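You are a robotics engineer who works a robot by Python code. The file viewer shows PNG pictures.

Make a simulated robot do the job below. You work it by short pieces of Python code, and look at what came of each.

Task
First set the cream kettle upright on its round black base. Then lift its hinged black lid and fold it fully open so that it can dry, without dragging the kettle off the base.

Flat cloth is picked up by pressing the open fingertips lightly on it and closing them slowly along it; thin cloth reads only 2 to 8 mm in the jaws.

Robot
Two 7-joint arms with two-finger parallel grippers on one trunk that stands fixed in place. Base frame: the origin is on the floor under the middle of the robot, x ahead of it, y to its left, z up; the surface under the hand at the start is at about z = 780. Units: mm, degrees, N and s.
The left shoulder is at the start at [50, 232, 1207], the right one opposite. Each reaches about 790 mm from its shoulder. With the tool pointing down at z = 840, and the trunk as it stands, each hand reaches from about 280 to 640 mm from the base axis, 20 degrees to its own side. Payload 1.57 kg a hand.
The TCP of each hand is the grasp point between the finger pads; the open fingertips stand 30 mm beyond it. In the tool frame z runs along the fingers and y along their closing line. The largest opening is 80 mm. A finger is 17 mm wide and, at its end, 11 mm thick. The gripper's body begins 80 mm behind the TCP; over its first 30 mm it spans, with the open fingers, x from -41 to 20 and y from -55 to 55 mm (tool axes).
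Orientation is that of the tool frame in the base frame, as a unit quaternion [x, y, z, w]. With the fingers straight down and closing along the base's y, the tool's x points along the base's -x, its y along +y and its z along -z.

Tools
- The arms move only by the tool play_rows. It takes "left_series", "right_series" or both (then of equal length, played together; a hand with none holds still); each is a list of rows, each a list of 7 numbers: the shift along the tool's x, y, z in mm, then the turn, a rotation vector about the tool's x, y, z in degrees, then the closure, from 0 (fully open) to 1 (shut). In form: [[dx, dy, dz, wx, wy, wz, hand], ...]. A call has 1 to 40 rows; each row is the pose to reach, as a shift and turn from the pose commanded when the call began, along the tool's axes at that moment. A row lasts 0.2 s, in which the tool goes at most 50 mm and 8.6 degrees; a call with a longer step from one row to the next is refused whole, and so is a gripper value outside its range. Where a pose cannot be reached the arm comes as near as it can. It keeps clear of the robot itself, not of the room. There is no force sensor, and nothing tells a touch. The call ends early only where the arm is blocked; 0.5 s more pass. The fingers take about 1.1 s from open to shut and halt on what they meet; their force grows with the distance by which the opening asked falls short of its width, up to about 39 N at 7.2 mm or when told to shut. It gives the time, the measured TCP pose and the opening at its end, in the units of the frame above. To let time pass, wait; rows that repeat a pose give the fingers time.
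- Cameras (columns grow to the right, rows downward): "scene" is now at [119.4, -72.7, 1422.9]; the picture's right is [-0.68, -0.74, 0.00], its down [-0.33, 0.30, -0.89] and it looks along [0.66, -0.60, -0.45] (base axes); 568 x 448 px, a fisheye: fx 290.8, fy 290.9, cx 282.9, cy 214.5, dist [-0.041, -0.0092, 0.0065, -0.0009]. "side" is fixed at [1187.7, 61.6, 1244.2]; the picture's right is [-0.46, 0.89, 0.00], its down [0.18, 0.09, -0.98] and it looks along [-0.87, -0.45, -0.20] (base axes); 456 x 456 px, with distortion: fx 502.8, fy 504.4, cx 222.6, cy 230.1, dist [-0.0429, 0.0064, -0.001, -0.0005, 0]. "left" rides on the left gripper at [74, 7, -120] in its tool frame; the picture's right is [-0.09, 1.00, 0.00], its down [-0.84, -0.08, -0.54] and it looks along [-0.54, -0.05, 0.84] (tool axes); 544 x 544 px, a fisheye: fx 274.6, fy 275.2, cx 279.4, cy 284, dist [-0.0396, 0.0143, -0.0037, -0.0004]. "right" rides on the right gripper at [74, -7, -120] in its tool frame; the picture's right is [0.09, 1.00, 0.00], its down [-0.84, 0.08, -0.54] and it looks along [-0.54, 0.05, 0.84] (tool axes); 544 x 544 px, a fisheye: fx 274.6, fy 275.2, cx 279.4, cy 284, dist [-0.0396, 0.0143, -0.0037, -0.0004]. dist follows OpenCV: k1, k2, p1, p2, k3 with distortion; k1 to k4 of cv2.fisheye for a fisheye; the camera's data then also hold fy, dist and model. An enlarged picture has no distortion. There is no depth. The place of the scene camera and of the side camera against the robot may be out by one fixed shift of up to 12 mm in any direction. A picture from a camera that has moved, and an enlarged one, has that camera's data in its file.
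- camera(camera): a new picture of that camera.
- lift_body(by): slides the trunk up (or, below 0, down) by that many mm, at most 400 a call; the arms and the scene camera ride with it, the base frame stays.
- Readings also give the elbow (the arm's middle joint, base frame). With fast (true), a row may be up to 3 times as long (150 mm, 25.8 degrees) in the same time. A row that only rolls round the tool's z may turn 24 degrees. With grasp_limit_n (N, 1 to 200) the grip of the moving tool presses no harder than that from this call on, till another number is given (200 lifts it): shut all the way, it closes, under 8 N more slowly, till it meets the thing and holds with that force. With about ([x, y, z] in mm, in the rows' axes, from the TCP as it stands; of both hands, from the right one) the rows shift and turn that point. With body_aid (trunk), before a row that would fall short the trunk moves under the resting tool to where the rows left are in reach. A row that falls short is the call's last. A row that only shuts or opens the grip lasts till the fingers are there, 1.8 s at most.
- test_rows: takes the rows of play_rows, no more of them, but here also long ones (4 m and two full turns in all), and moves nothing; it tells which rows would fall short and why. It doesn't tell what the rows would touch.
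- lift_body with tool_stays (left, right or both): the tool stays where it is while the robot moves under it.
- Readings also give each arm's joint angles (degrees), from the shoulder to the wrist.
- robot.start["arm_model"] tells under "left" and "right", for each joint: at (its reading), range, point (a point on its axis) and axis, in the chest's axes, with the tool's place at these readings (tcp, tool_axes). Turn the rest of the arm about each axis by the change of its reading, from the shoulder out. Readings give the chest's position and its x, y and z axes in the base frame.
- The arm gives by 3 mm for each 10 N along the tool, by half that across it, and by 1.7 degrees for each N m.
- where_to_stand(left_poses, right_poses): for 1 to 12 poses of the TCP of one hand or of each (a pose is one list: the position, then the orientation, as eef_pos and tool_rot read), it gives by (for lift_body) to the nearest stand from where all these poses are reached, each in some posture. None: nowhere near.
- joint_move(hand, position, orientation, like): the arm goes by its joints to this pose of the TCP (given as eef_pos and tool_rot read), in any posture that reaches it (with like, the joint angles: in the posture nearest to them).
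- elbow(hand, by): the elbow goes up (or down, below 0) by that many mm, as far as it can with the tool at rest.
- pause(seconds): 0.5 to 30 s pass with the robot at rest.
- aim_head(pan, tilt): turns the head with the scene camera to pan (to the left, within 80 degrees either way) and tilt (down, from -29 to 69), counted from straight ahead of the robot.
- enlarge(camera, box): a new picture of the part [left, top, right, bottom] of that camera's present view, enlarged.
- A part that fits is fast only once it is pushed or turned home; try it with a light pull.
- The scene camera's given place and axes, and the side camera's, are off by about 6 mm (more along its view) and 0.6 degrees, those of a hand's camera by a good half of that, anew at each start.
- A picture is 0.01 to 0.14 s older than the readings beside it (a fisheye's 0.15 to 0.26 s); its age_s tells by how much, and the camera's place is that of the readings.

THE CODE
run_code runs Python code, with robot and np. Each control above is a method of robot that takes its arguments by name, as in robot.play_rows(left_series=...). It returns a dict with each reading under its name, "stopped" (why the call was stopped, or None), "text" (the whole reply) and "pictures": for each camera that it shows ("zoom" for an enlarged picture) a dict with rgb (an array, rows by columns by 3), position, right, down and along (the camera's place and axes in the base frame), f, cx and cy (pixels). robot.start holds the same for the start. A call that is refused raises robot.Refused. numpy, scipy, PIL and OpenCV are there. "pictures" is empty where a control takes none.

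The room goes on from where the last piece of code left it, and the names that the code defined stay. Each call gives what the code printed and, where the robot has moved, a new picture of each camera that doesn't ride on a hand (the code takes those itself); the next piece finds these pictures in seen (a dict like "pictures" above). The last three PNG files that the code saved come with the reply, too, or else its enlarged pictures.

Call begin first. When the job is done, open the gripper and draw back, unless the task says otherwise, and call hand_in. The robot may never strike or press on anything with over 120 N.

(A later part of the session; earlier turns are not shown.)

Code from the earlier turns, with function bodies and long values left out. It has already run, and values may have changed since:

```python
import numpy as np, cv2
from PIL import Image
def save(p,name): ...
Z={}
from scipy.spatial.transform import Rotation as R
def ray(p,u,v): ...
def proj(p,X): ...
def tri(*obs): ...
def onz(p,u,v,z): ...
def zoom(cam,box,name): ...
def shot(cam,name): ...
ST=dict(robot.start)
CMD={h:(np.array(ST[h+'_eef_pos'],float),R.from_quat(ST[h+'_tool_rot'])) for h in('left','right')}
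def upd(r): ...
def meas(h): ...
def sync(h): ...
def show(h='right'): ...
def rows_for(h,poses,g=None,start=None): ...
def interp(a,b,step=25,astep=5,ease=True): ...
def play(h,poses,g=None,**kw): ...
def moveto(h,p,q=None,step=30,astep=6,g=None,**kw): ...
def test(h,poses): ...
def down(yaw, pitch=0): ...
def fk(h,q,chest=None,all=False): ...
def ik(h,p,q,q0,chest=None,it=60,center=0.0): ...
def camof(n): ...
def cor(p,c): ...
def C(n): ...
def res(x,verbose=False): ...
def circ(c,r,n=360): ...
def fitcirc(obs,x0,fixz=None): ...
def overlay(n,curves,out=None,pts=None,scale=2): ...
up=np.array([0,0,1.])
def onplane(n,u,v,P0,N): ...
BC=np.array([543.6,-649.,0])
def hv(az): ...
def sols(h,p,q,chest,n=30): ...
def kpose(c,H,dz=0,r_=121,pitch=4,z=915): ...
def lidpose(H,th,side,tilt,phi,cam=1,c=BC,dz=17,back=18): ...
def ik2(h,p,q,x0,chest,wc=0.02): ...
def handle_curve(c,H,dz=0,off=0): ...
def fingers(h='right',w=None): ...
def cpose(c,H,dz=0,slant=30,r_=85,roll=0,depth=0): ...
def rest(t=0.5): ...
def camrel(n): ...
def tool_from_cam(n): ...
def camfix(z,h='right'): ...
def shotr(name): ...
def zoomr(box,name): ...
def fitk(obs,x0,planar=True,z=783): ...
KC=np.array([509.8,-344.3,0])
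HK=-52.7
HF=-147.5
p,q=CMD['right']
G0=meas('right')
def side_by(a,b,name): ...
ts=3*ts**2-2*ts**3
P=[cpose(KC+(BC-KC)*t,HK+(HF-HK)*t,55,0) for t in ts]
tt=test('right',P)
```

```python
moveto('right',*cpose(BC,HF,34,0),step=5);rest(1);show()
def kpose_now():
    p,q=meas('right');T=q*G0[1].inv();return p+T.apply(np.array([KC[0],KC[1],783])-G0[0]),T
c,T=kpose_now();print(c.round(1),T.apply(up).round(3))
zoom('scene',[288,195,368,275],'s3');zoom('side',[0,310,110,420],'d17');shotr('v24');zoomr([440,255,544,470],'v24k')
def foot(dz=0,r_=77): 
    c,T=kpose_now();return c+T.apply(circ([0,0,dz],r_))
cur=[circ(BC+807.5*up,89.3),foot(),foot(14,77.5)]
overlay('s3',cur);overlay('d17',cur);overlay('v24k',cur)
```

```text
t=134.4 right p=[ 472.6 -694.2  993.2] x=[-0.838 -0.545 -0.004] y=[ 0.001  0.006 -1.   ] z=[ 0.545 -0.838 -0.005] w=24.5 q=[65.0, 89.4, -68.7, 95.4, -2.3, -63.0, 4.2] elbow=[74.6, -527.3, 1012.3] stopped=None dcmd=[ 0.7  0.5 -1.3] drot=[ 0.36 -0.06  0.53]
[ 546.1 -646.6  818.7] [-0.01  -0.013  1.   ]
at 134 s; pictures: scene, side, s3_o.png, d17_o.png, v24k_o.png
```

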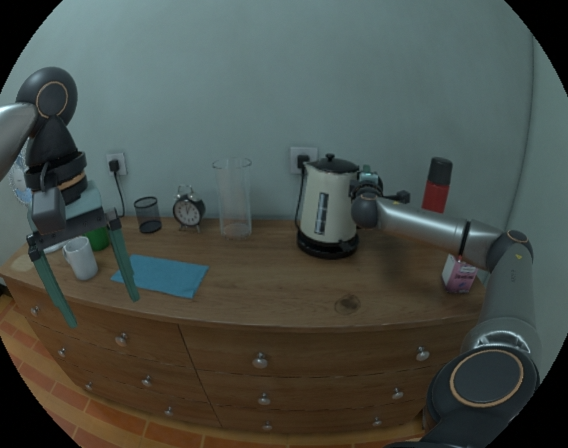

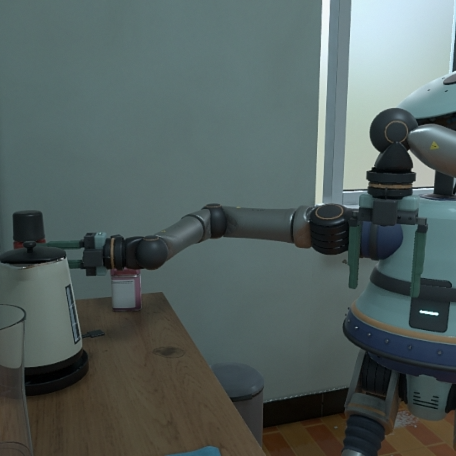

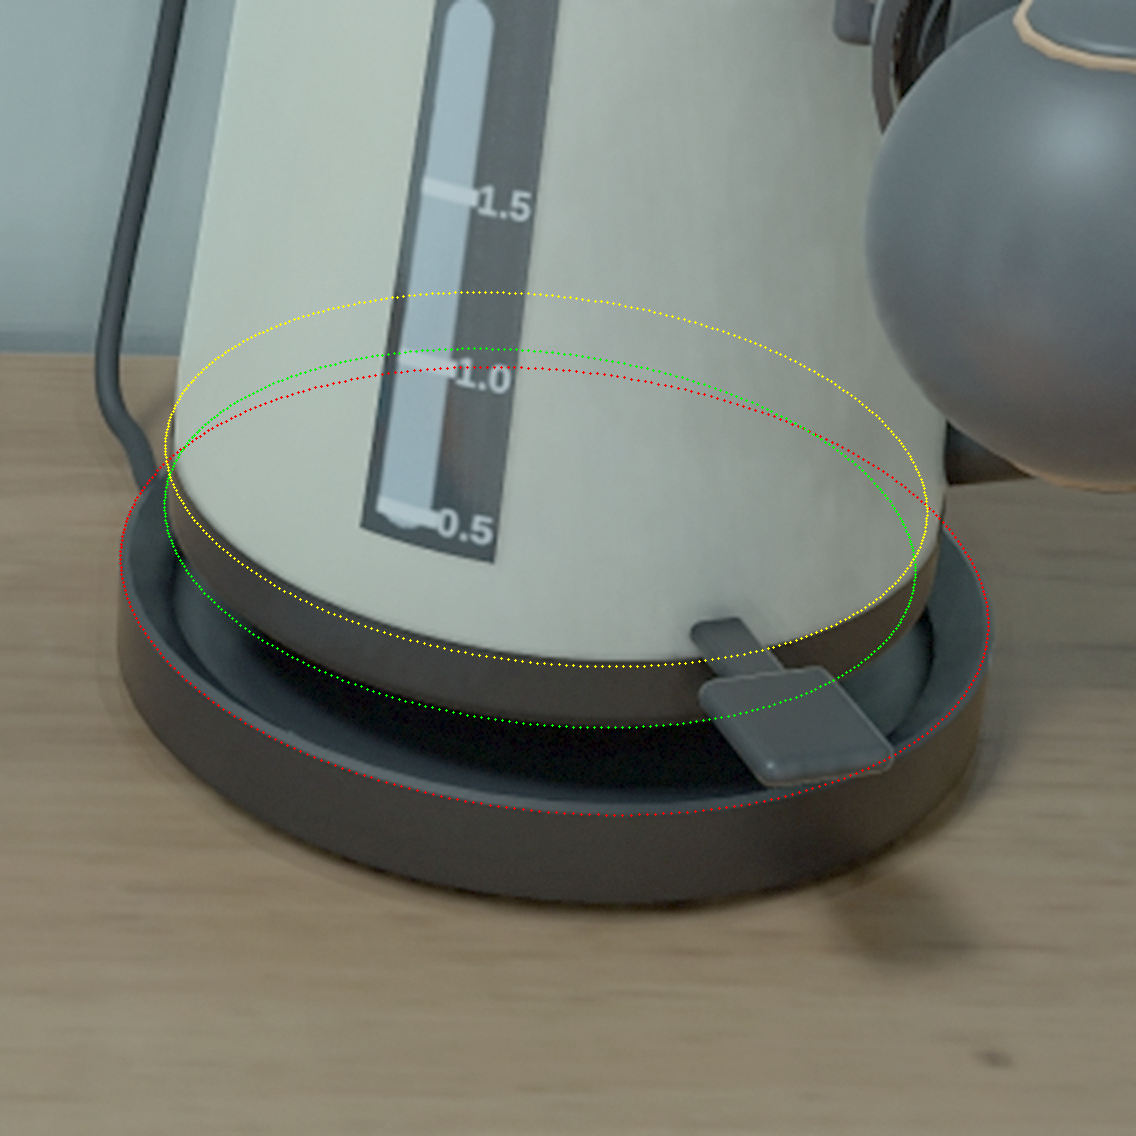

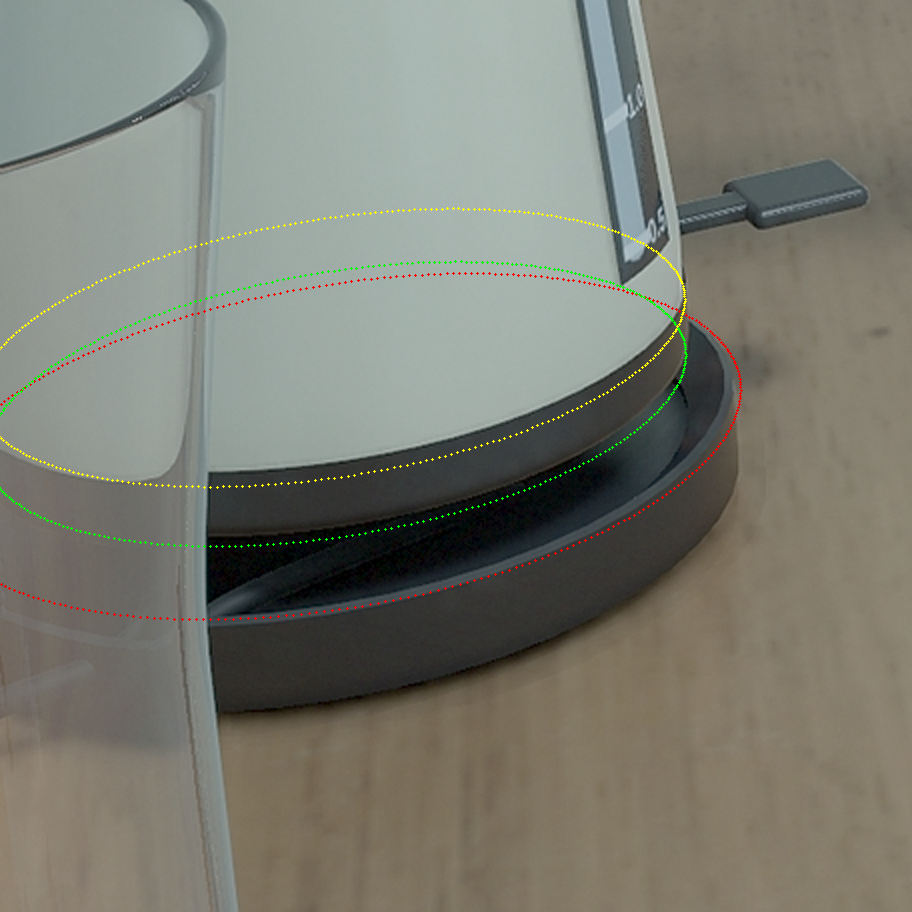

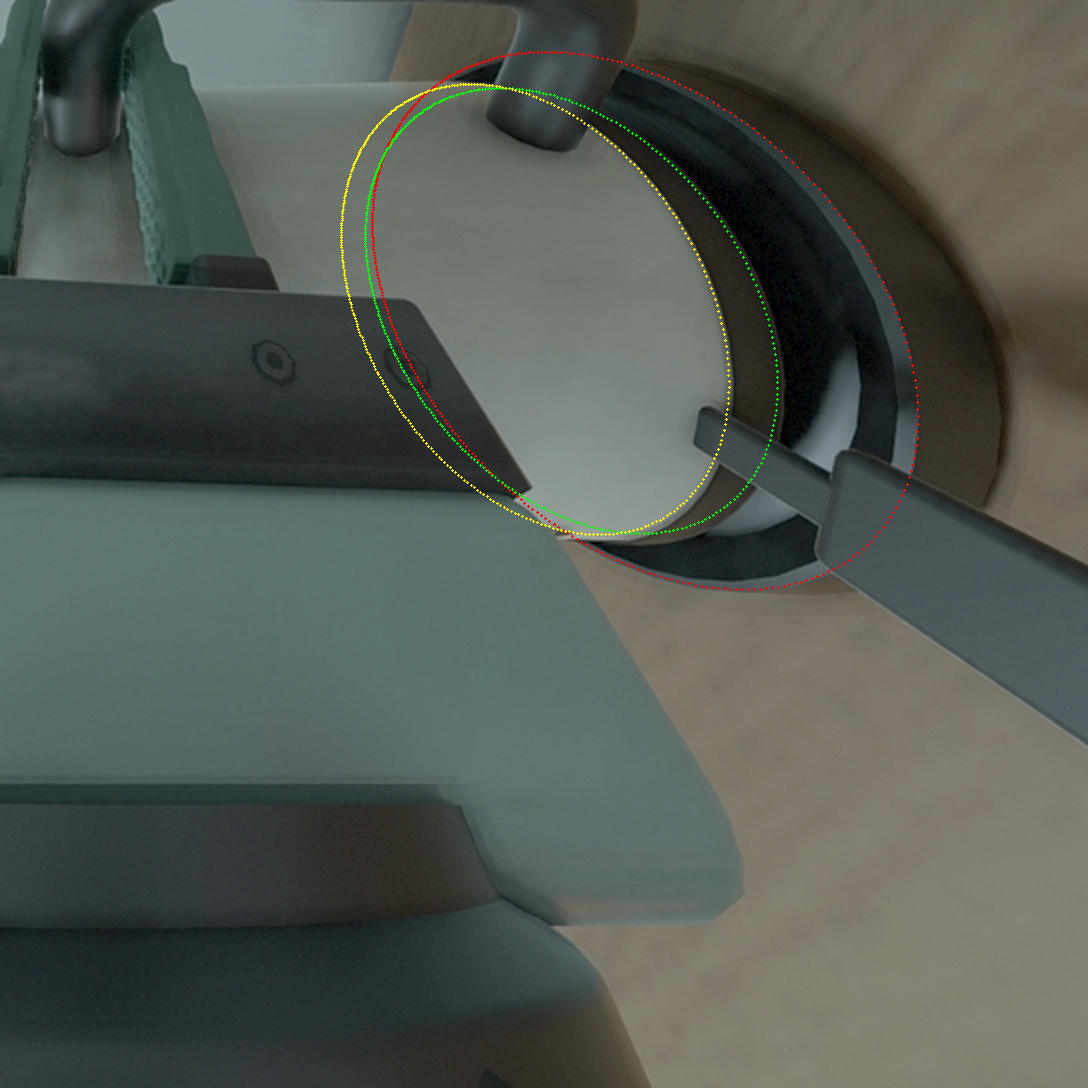

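```python
def h2(pts): return [((u+.5)/2-.5,(v+.5)/2-.5) for u,v in pts]
b=fitcirc({'s3':h2([(121,555),(993,622),(620,815),(300,745),(850,775),(160,470)]),'d17':h2([(737,385),(700,465),(560,552),(400,605),(250,625),(690,325)])},[544,-649,807,89]);print(b)
k=fitcirc({'s3':h2([(173,460),(300,590),(450,640),(600,659),(780,650),(880,605),(941,525)]),'d17':h2([(680,305),(640,352),(560,397),(400,447),(250,470),(130,482)])},[544,-649,833,78]);print(k)
b2=fitcirc({'v24k':h2([(918,420),(740,594),(620,565),(880,530),(830,195),(700,100)])},[544,-649,807,89],fixz=807.5);print(b2)
k2=fitcirc({'v24k':h2([(731,380),(600,540),(690,500),(690,230),(620,145)])},[544,-649,833,78],fixz=833);print(k2)
```

```text
(array([ 544.7, -651.4,  806.2,   90. ]), array([-0.1,  0.1, -0.1, -1.6, -0.6, -0.5,  1.1,  0.5, -0.3,  1. ,  0.4,
        0.2]))
(array([ 543.9, -650.9,  835.7,   80. ]), array([ 0.9,  1.7,  1. ,  0.9,  2.9,  0.3, -2.9, -0.5, -0.9, -2.2, -3.4,
       -2. ,  4.3]))
(array([ 543.6, -648. ,  807. ,   89.2]), array([-0.2,  0.1,  0.2, -0.6,  1.2, -0.7]))
(array([ 547.9, -648.5,  833. ,   80.8]), array([-0.1,  0.2, -0.3,  0.5, -0.3]))
at 134 s; pictures: none, as the robot has not moved
```

```python
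c,T=kpose_now();n=T.apply(up);dR=R.from_rotvec(np.cross(n,up))
p,q=CMD['right'];p=c+dR.apply(p-c)+np.array([-2.7,-0.2,0]);q=dR*q
play('right',interp(CMD['right'],(p,q),1,0.5)+[(p,q)]);
moveto('right',p-11*up,q,step=2.5);rest();show();c,T=kpose_now();print(c.round(1),T.apply(up).round(3))
zoom('scene',[288,195,368,275],'s4');zoom('side',[0,310,110,420],'d18');shotr('v25')
cur=[circ(BC+807.5*up,89.3),foot(14,79.5)]
overlay('s4',cur);overlay('d18',cur)
```

```text
t=137.5 right p=[ 472.  -690.6  983. ] x=[-0.842 -0.539  0.016] y=[-0.014 -0.007 -1.   ] z=[ 0.539 -0.843 -0.002] w=24.5 q=[63.9, 89.0, -69.3, 95.8, -3.5, -64.2, 5.1] elbow=[75.8, -525.0, 1008.6] stopped=None dcmd=[ 1.1  2.1 -1.8] drot=[0.32 0.25 0.09]
[ 543.2 -645.9  806.8] [0.005 0.001 1.   ]
at 138 s; pictures: scene, side, v25.png, s4_o.png, d18_o.png
```

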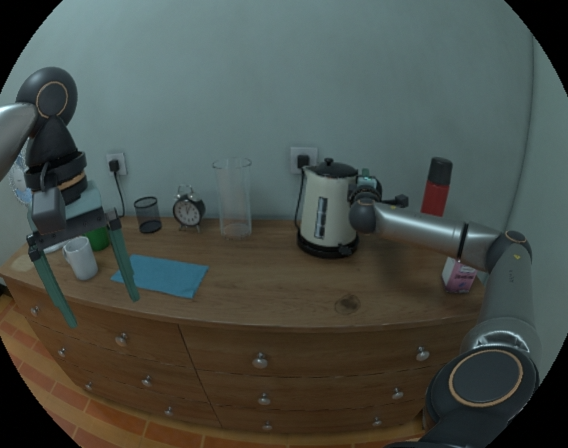

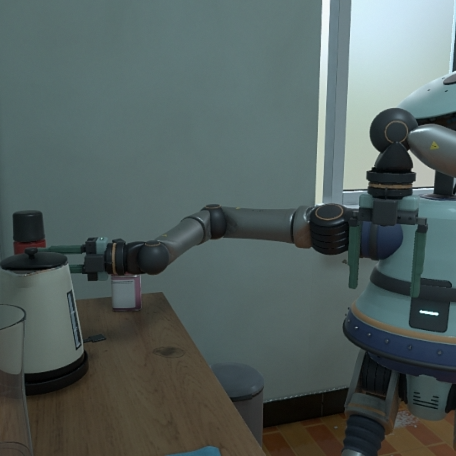

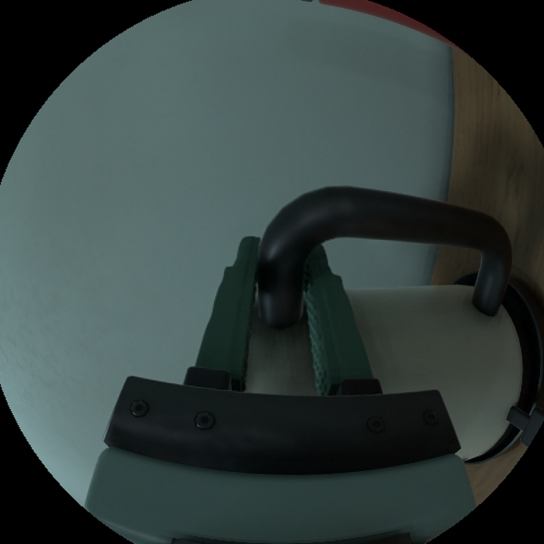

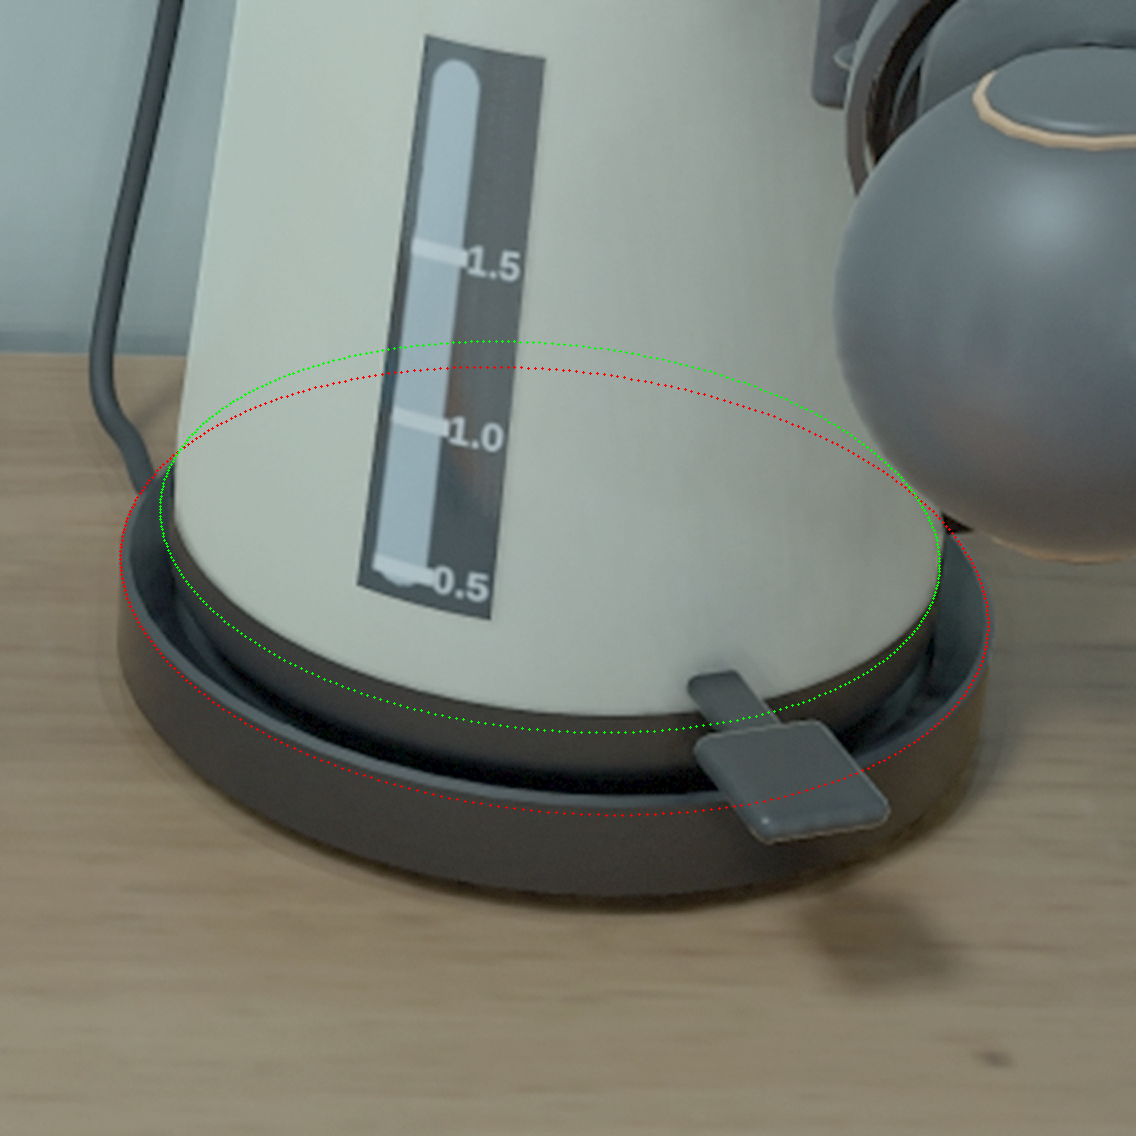

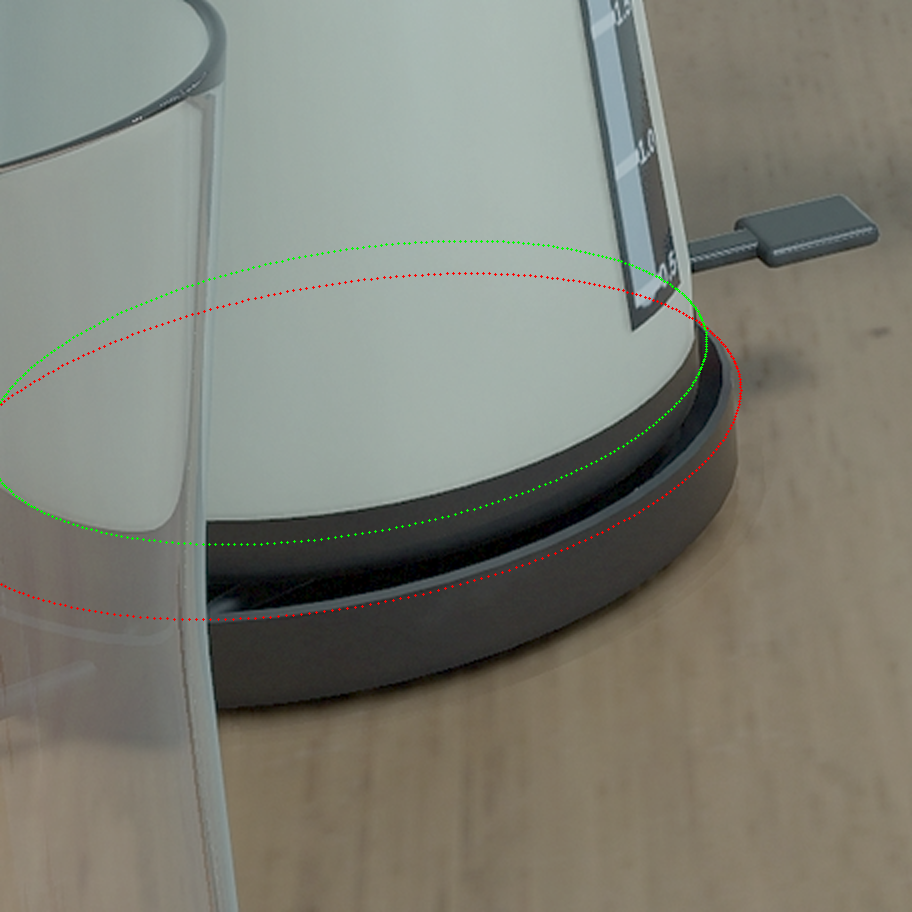

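```python
def g(n): return cv2.cvtColor(np.clip(255*(Z[n]['rgb']/255.)**0.55,0,255).astype(np.uint8),cv2.COLOR_RGB2GRAY)
def ana(a,b,name):
    im=np.dstack([g(a),g(b),g(b)]);Image.fromarray(cv2.resize(im,None,fx=2,fy=2,interpolation=cv2.INTER_CUBIC)).save(name)
zoomr([440,255,544,470],'v25k')
ana('s3','s4','a1.png');ana('d17','d18','a2.png')
overlay('v25k',[circ(BC+807.5*up,89.3),foot(14,79.5)])
print(Z['s3']['position'],Z['s4']['position'])
```

```text
[ 120.1  -73.6 1231.8] [ 120.1  -73.6 1231.8]
at 138 s; pictures: a1.png, a2.png, v25k_o.png
```

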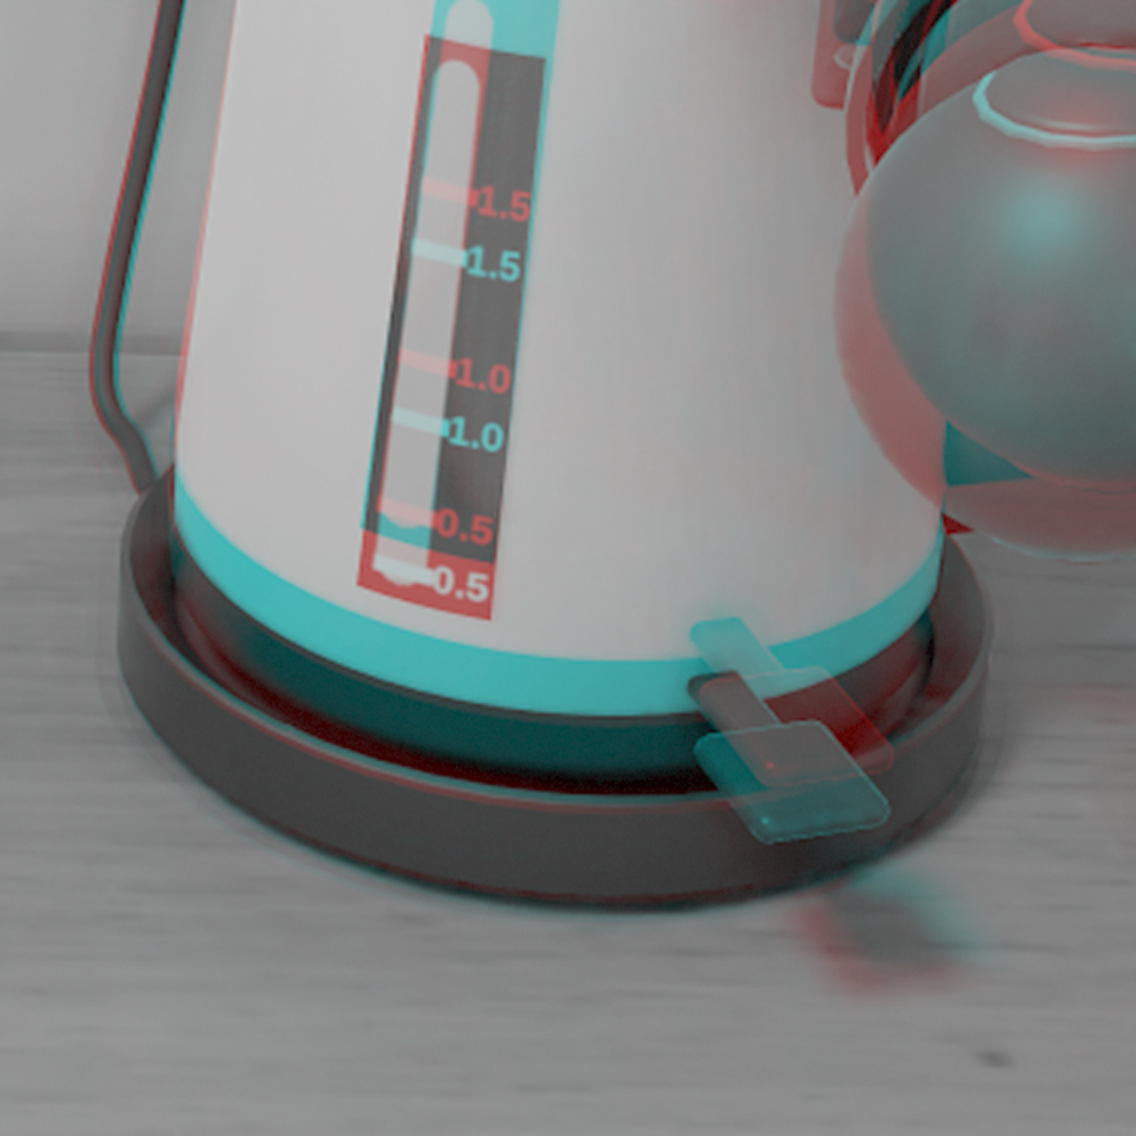

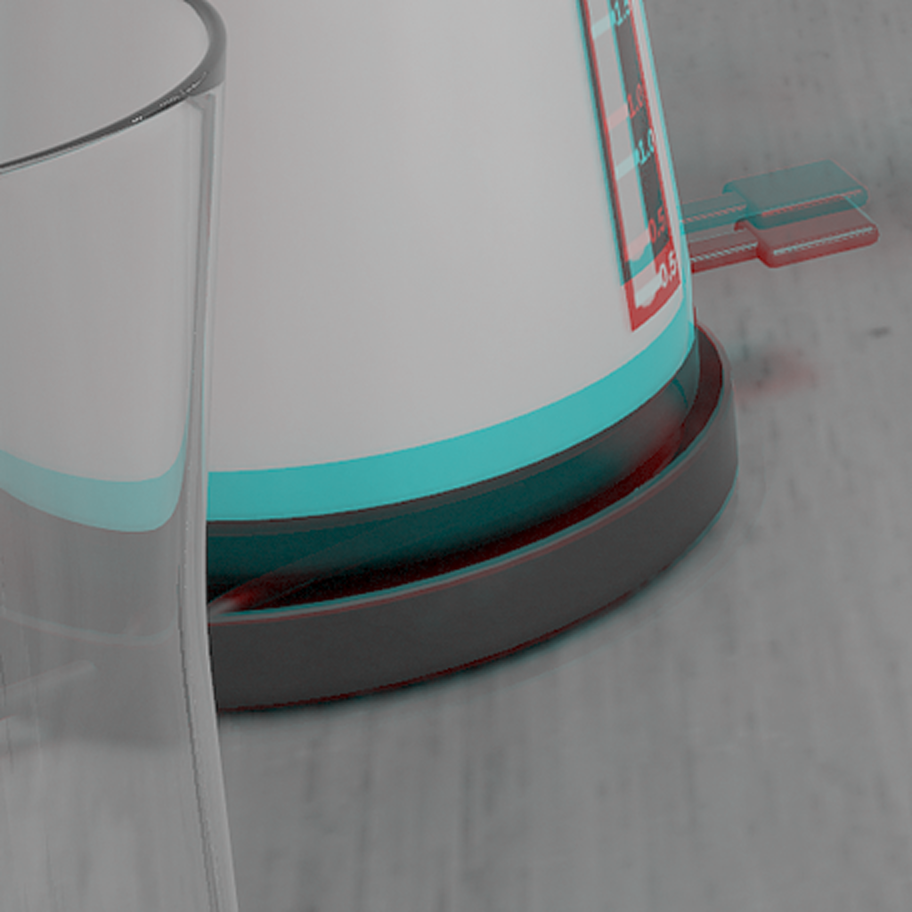

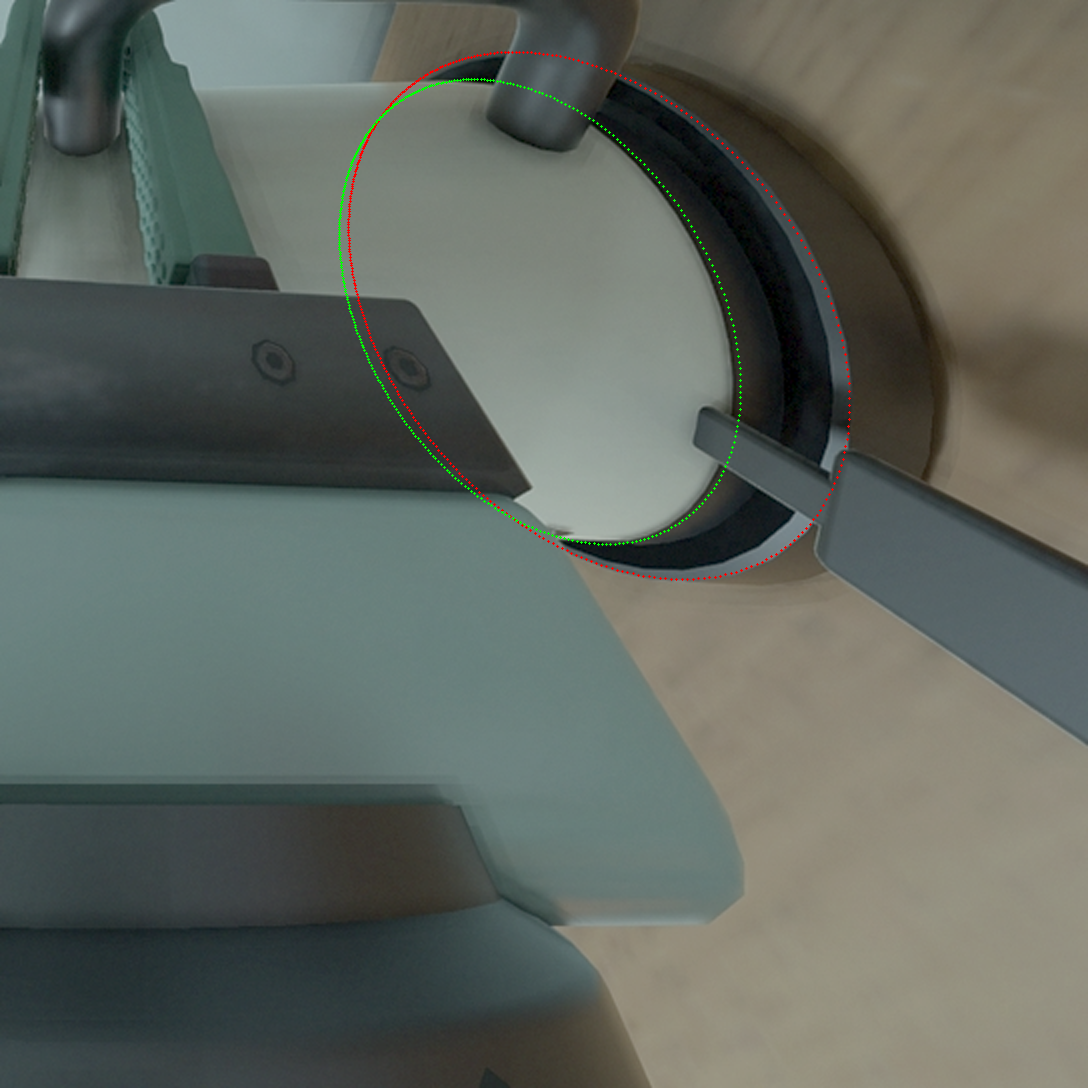

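```python
PL=CMD['right']
moveto('right',PL[0]+5*up,PL[1],step=2.5);rest();show();c,T=kpose_now();print(c.round(1),T.apply(up).round(3))
zoom('scene',[288,195,368,275],'s5');zoom('side',[0,310,110,420],'d19');zoomr([440,255,544,470],'v26k')
ana('s3','s5','a1.png')
from scipy.ndimage import map_coordinates, gaussian_filter1d
def trace(n,c,r_,azs,span=5,sign=-1,mode='z',minstep=8):
    # follow an edge across a circle; returns pixel points
    im=cv2.cvtColor(Z[n]['rgb'],cv2.COLOR_RGB2GRAY).astype(float);p=C(n);out=[]
    for az in azs:
        t=np.linspace(-span,span,81);P=np.array(c)+r_*hv(az)+np.outer(t,-up if mode=='z' else hv(az));uv=proj(p,P)
        if uv.min()<1 or uv[:,0].max()>im.shape[1]-2 or uv[:,1].max()>im.shape[0]-2: continue
        v=map_coordinates(im,[uv[:,1],uv[:,0]],order=1);d=sign*gaussian_filter1d(v,2,order=1);i=np.argmax(d)
        if 3<i<77 and d[i]*8>minstep: out.append(tuple(uv[i]))
    return out
# the cream/black border of the kettle as it stood on the table
ob={'s2':trace('s2',KC+798*up,78,range(80,215,8),7),'d13':trace('d13',KC+798*up,78,range(-30,100,8),7),'v18k':trace('v18k',KC+798*up,78,range(-175,-70,6),7)}
print({k:len(v) for k,v in ob.items()});print(fitcirc(ob,[*KC[:2],798,78]))
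for tag,ns,z in (('high',('s3','d17','v24k'),834),('low',('s4','d18','v25k'),822),('now',('s5','d19','v26k'),827)):
    ob={ns[0]:trace(ns[0],BC+z*up,78,list(range(60,140,8))+list(range(165,200,8)),8),ns[1]:trace(ns[1],BC+z*up,78,range(50,125,6),8),ns[2]:trace(ns[2],BC+z*up,78,list(range(100,142,6))+list(range(160,205,6)),8)}
    print(tag,{k:len(v) for k,v in ob.items()});print(fitcirc(ob,[*BC[:2],z,78]))
```

```text
t=139.4 right p=[ 473.9 -690.6  987.6] x=[-0.842 -0.539  0.016] y=[-0.014 -0.007 -1.   ] z=[ 0.539 -0.843 -0.002] w=24.5 q=[64.3, 89.1, -68.7, 95.9, -3.0, -64.2, 4.1] elbow=[72.6, -525.7, 1014.5] stopped=None dcmd=[ 3.   2.1 -2.2] drot=[0.32 0.25 0.09]
[ 545.1 -645.9  811.4] [0.005 0.001 1.   ]
{'s2': 17, 'd13': 17, 'v18k': 16}
(array([ 511.5, -344.2,  798.3,   78.9]), array([-0.3, -0.2, -0.4, -0.5, -0.7, -0.7, -0.9, -0.9, -0.9, -0.9, -0.8,
       -0.8, -0.6, -0.7, -0.5, -0.6, -0.3,  0. ,  0.3,  0.1,  0.2,  0. ,
       -0. ,  0.1,  0.3,  0.1,  0.7,  0.5,  0.5,  0.5,  0.4,  0.5,  0.8,
        0.7,  1.9,  1.9,  1.7,  1.6,  1.3,  1.1,  0.9,  0.7,  0.2, -0.2,
       -0.4, -0.7, -0.9, -1.1, -1.4, -1.5]))
high {'s3': 15, 'd17': 13, 'v24k': 11}
(array([ 542.2, -647.5,  836.5,   77.6]), array([ 1.3,  1.3,  1.2,  0.9,  0.9,  0.7,  0.7,  1. ,  1. ,  1.3,  1.1,
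        0.8,  0.8,  0.6, -0.1,  0.4,  0.2, -0.5, -0.6, -0.8, -1. , -1.1,
       -1. , -1.1, -1.2, -1.4, -1.6, -1.7,  0.5,  0.4,  0.3, -0. , -0.2,
       -0.3, -0.3, -0.4, -0.5, -0.6, -0.6]))
low {'s4': 15, 'd18': 13, 'v25k': 10}
(array([ 541.6, -647. ,  825.3,   78.8]), array([ 0.8,  0.7,  0.9,  1. ,  1. ,  0.8,  0.9,  1. ,  0.9,  0.6,  0.2,
       -0. , -0.1, -0.2, -0.4,  0.6,  0.3, -0. , -0.4, -0.3, -0.7, -1. ,
       -1.1, -1.2, -1.4, -1.6, -1.6, -1.7,  0.4,  1.1,  0.7,  0.5,  0.3,
        0.2, -0. , -0.1, -0.4, -0.6]))
now {'s5': 15, 'd19': 13, 'v26k': 11}
(array([ 541.7, -646.5,  830.2,   77.7]), array([ 0.9,  0.8,  0.9,  0.8,  1. ,  0.5,  0.8,  0.9,  0.6,  0.9,  0.7,
        0.8,  0.6,  0.6,  0.7,  0.6,  0.3, -0.1, -0.4, -0.7, -0.6, -0.9,
       -0.9, -1.3, -1.4, -1.3, -1.2, -1.3,  0. ,  0.7,  0.6,  0. , -0.1,
       -0.3, -0.4, -0.5, -0.7, -0.7, -0.9]))
at 139 s; pictures: scene, side, d19.png, v26k.png, a1.png
```

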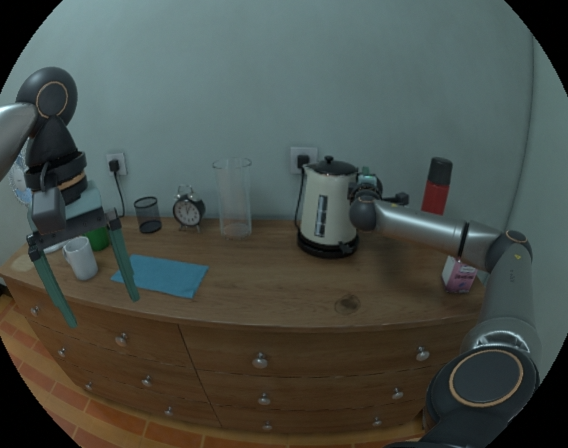

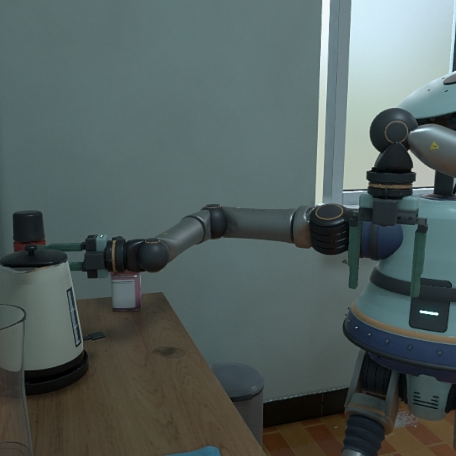

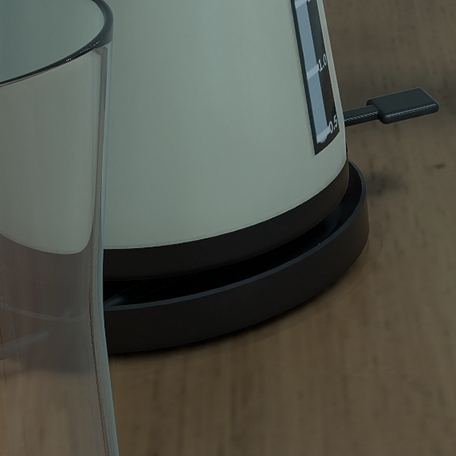

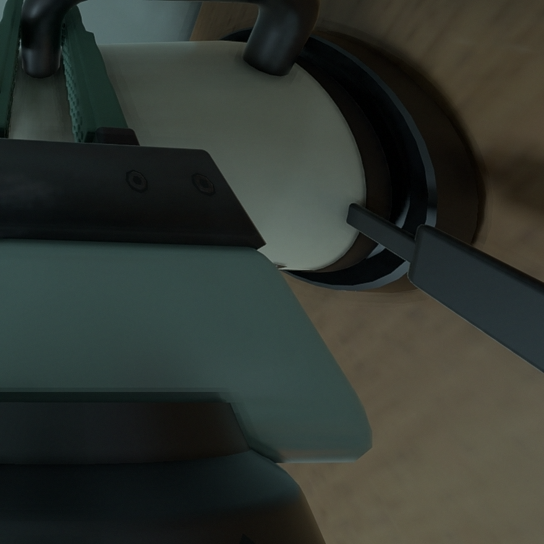

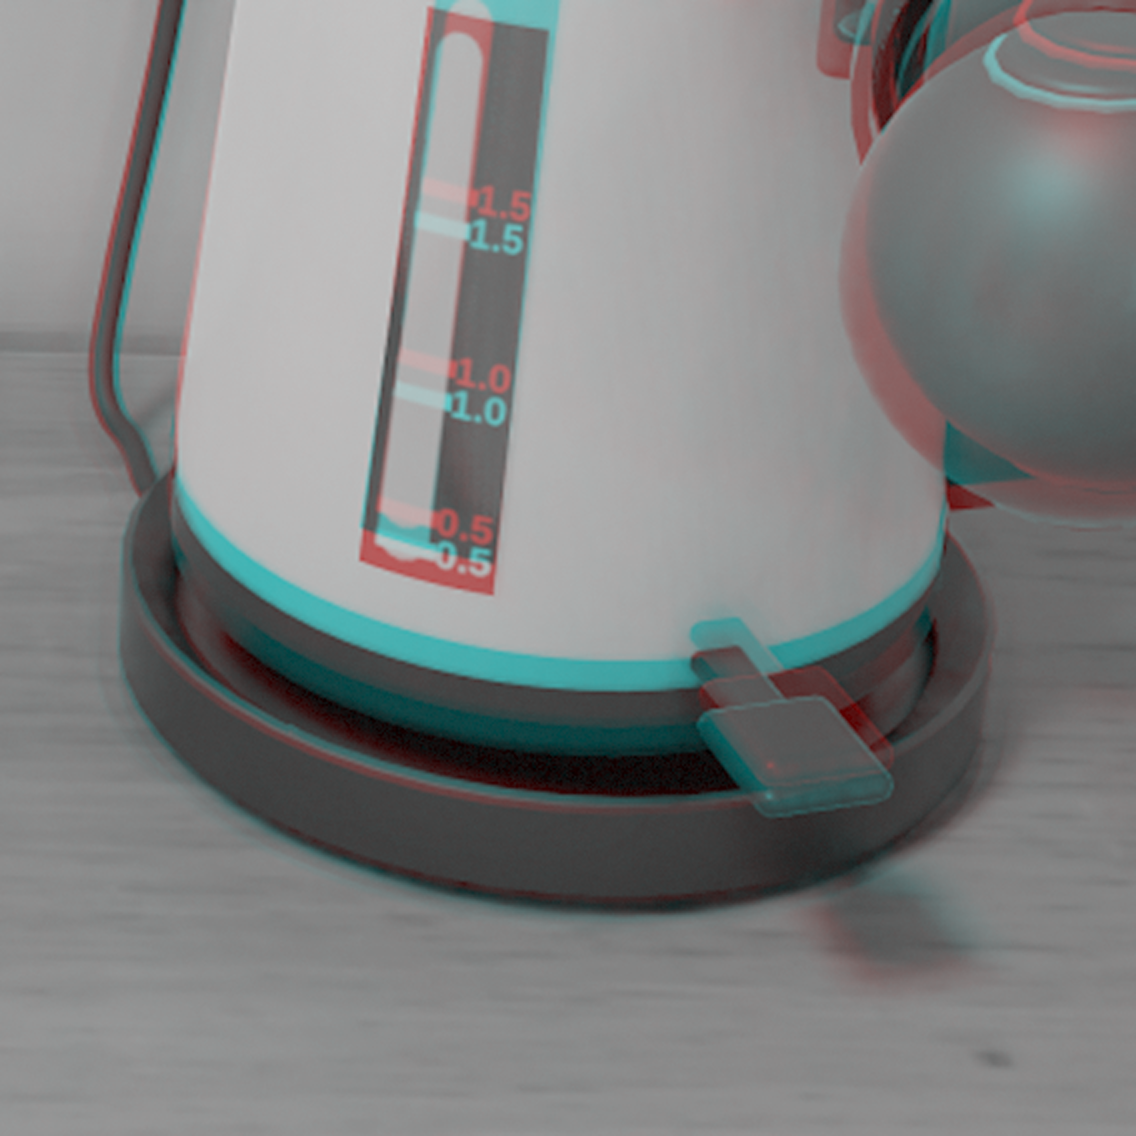

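```python
def bright(n,gam=0.55): return np.clip(255*(Z[n]['rgb']/255.)**gam,0,255).astype(np.uint8)
rowsim=[cv2.resize(bright(n)[330:480,40:520],None,fx=2.2,fy=2.2,interpolation=cv2.INTER_CUBIC) for n in('s3','s4','s5')]
Image.fromarray(np.vstack(rowsim)).save('a1.png')
rowsim=[cv2.resize(bright(n)[180:370,60:400],None,fx=2.0,fy=2.0,interpolation=cv2.INTER_CUBIC) for n in('d17','d18','d19')]
Image.fromarray(np.vstack(rowsim)).save('a2.png')
zoom('scene',[280,135,380,265],'s6');Image.fromarray(cv2.resize(bright('s6'),None,fx=1.6,fy=1.6)).save('a3.png')
```

```text
at 139 s; pictures: a2.png, s6.png, a3.png
```

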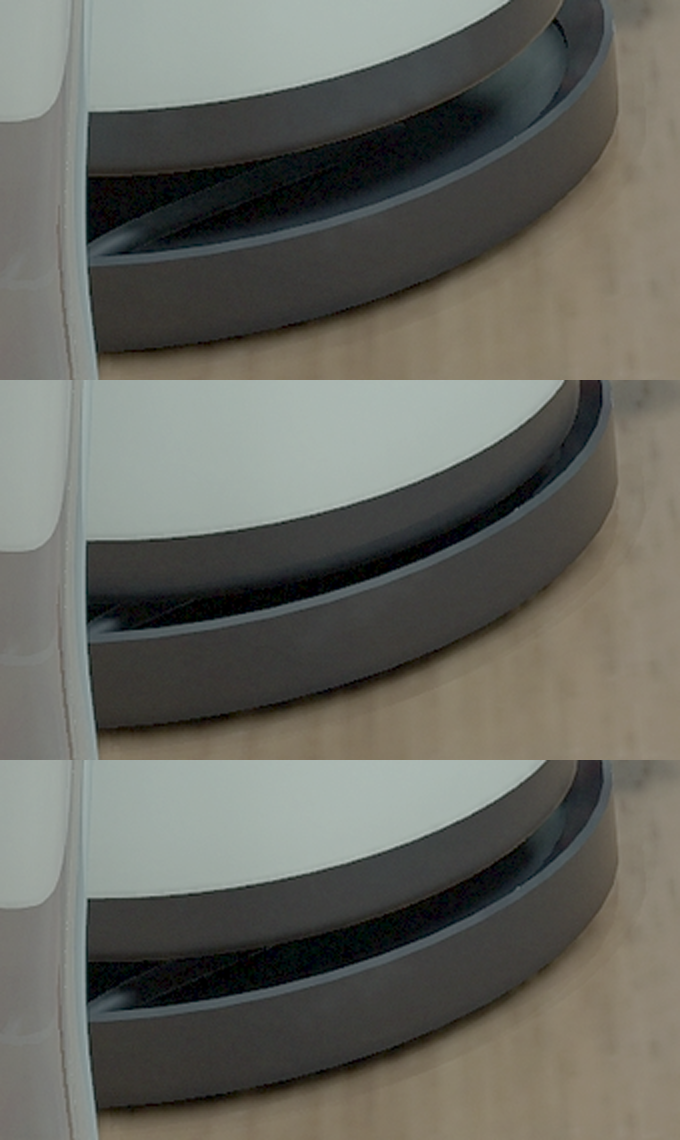

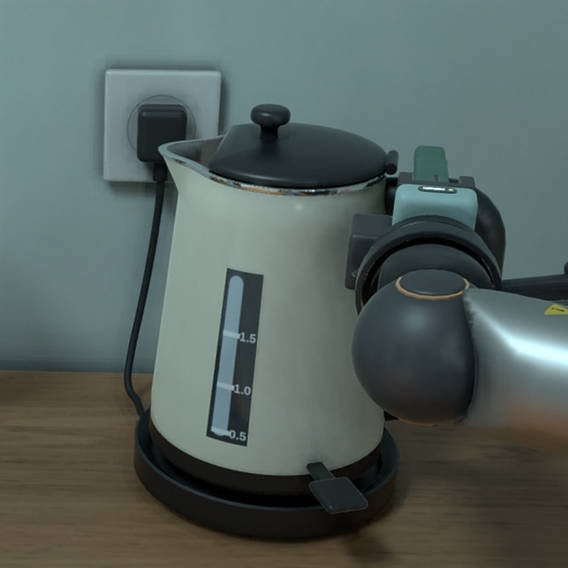

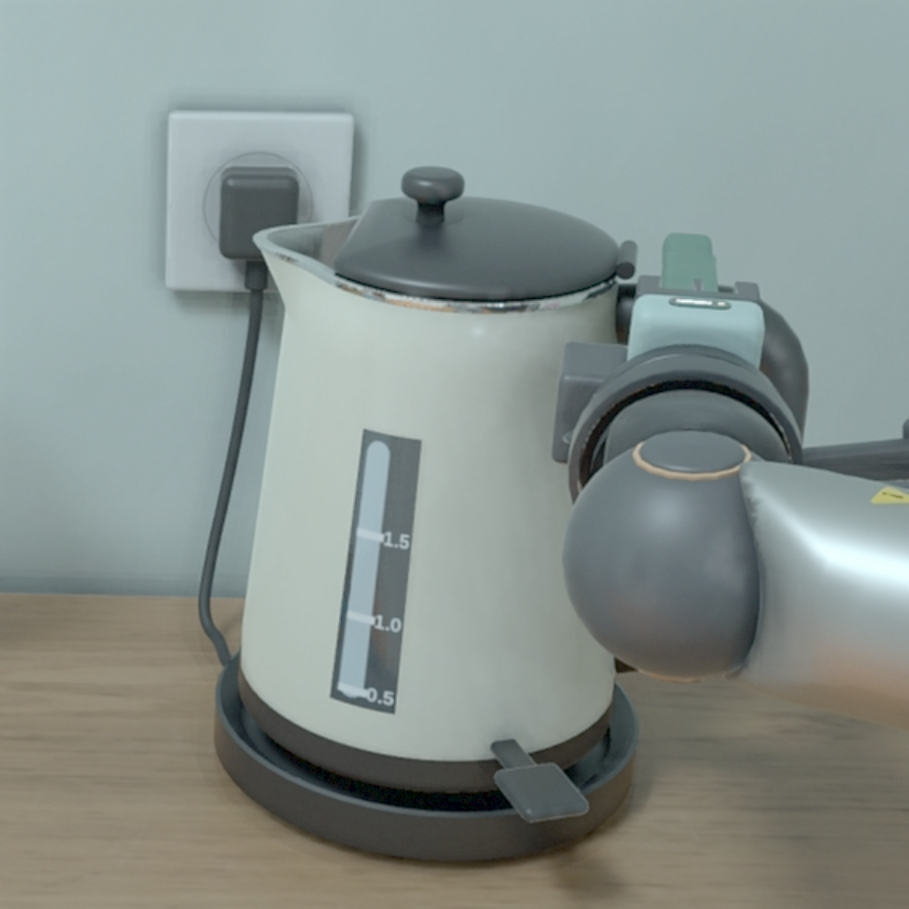

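```python
p,q=CMD['right'];p=p+np.array([1,-3.6,0])
play('right',interp(CMD['right'],(p,q),1.5,0.5)+[(p,q)]);rest();show()
zoom('scene',[288,195,368,275],'s7')
for i,dz in enumerate((4,7,10)):
    moveto('right',p-dz*up,q,step=1.5);rest();show();print('   foot',kpose_now()[0].round(1))
    zoom('scene',[288,195,368,275],'s7_%d'%i);zoom('side',[0,310,110,420],'d20_%d'%i)
Image.fromarray(np.vstack([cv2.resize(bright(n)[230:480,40:520],None,fx=1.3,fy=1.3,interpolation=cv2.INTER_CUBIC) for n in('s7','s7_0','s7_1','s7_2')])).save('a1.png')
Image.fromarray(np.vstack([cv2.resize(bright(n)[100:370,60:456],None,fx=1.5,fy=1.5,interpolation=cv2.INTER_CUBIC) for n in('d20_0','d20_1','d20_2')])).save('a2.png')
ana('s5','s7_2','a3.png')
```

```text
t=140.9 right p=[ 472.6 -694.8  989.1] x=[-0.842 -0.539  0.016] y=[-0.014 -0.007 -1.   ] z=[ 0.539 -0.843 -0.002] w=24.5 q=[64.2, 89.0, -68.7, 95.0, -3.0, -63.4, 4.2] elbow=[72.6, -525.7, 1014.5] stopped=None dcmd=[ 0.7  1.5 -0.7] drot=[0.32 0.25 0.09]
t=142.5 right p=[ 471.7 -693.2  983.7] x=[-0.842 -0.539  0.016] y=[-0.014 -0.007 -1.   ] z=[ 0.539 -0.843 -0.002] w=24.5 q=[63.7, 88.9, -69.0, 95.1, -3.5, -63.6, 4.9] elbow=[77.0, -526.7, 1011.1] stopped=None dcmd=[-0.2  3.1 -2.1] drot=[0.32 0.25 0.09]
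   foot [ 542.9 -648.5  807.5]
t=143.9 right p=[ 472.7 -694.3  983.1] x=[-0.843 -0.537  0.012] y=[-0.01  -0.006 -1.   ] z=[ 0.538 -0.843 -0.   ] w=24.5 q=[63.5, 88.9, -69.1, 94.9, -3.6, -63.4, 5.4] elbow=[77.0, -526.7, 1011.1] stopped=None dcmd=[0.8 2.  0.3] drot=[0.38 0.01 0.01]
   foot [ 544.7 -649.5  807.2]
t=145.3 right p=[ 471.3 -696.2  980.6] x=[-0.842 -0.54   0.011] y=[-0.011 -0.003 -1.   ] z=[ 0.54  -0.842 -0.003] w=24.1 q=[63.2, 89.1, -69.3, 94.8, -3.8, -63.2, 6.2] elbow=[73.6, -523.0, 1011.2] stopped=None dcmd=[-0.6  0.1  0.8] drot=[0.54 0.06 0.17]
   foot [ 543.  -650.7  804.8]
at 145 s; pictures: scene, side, a1.png, a2.png, a3.png
```

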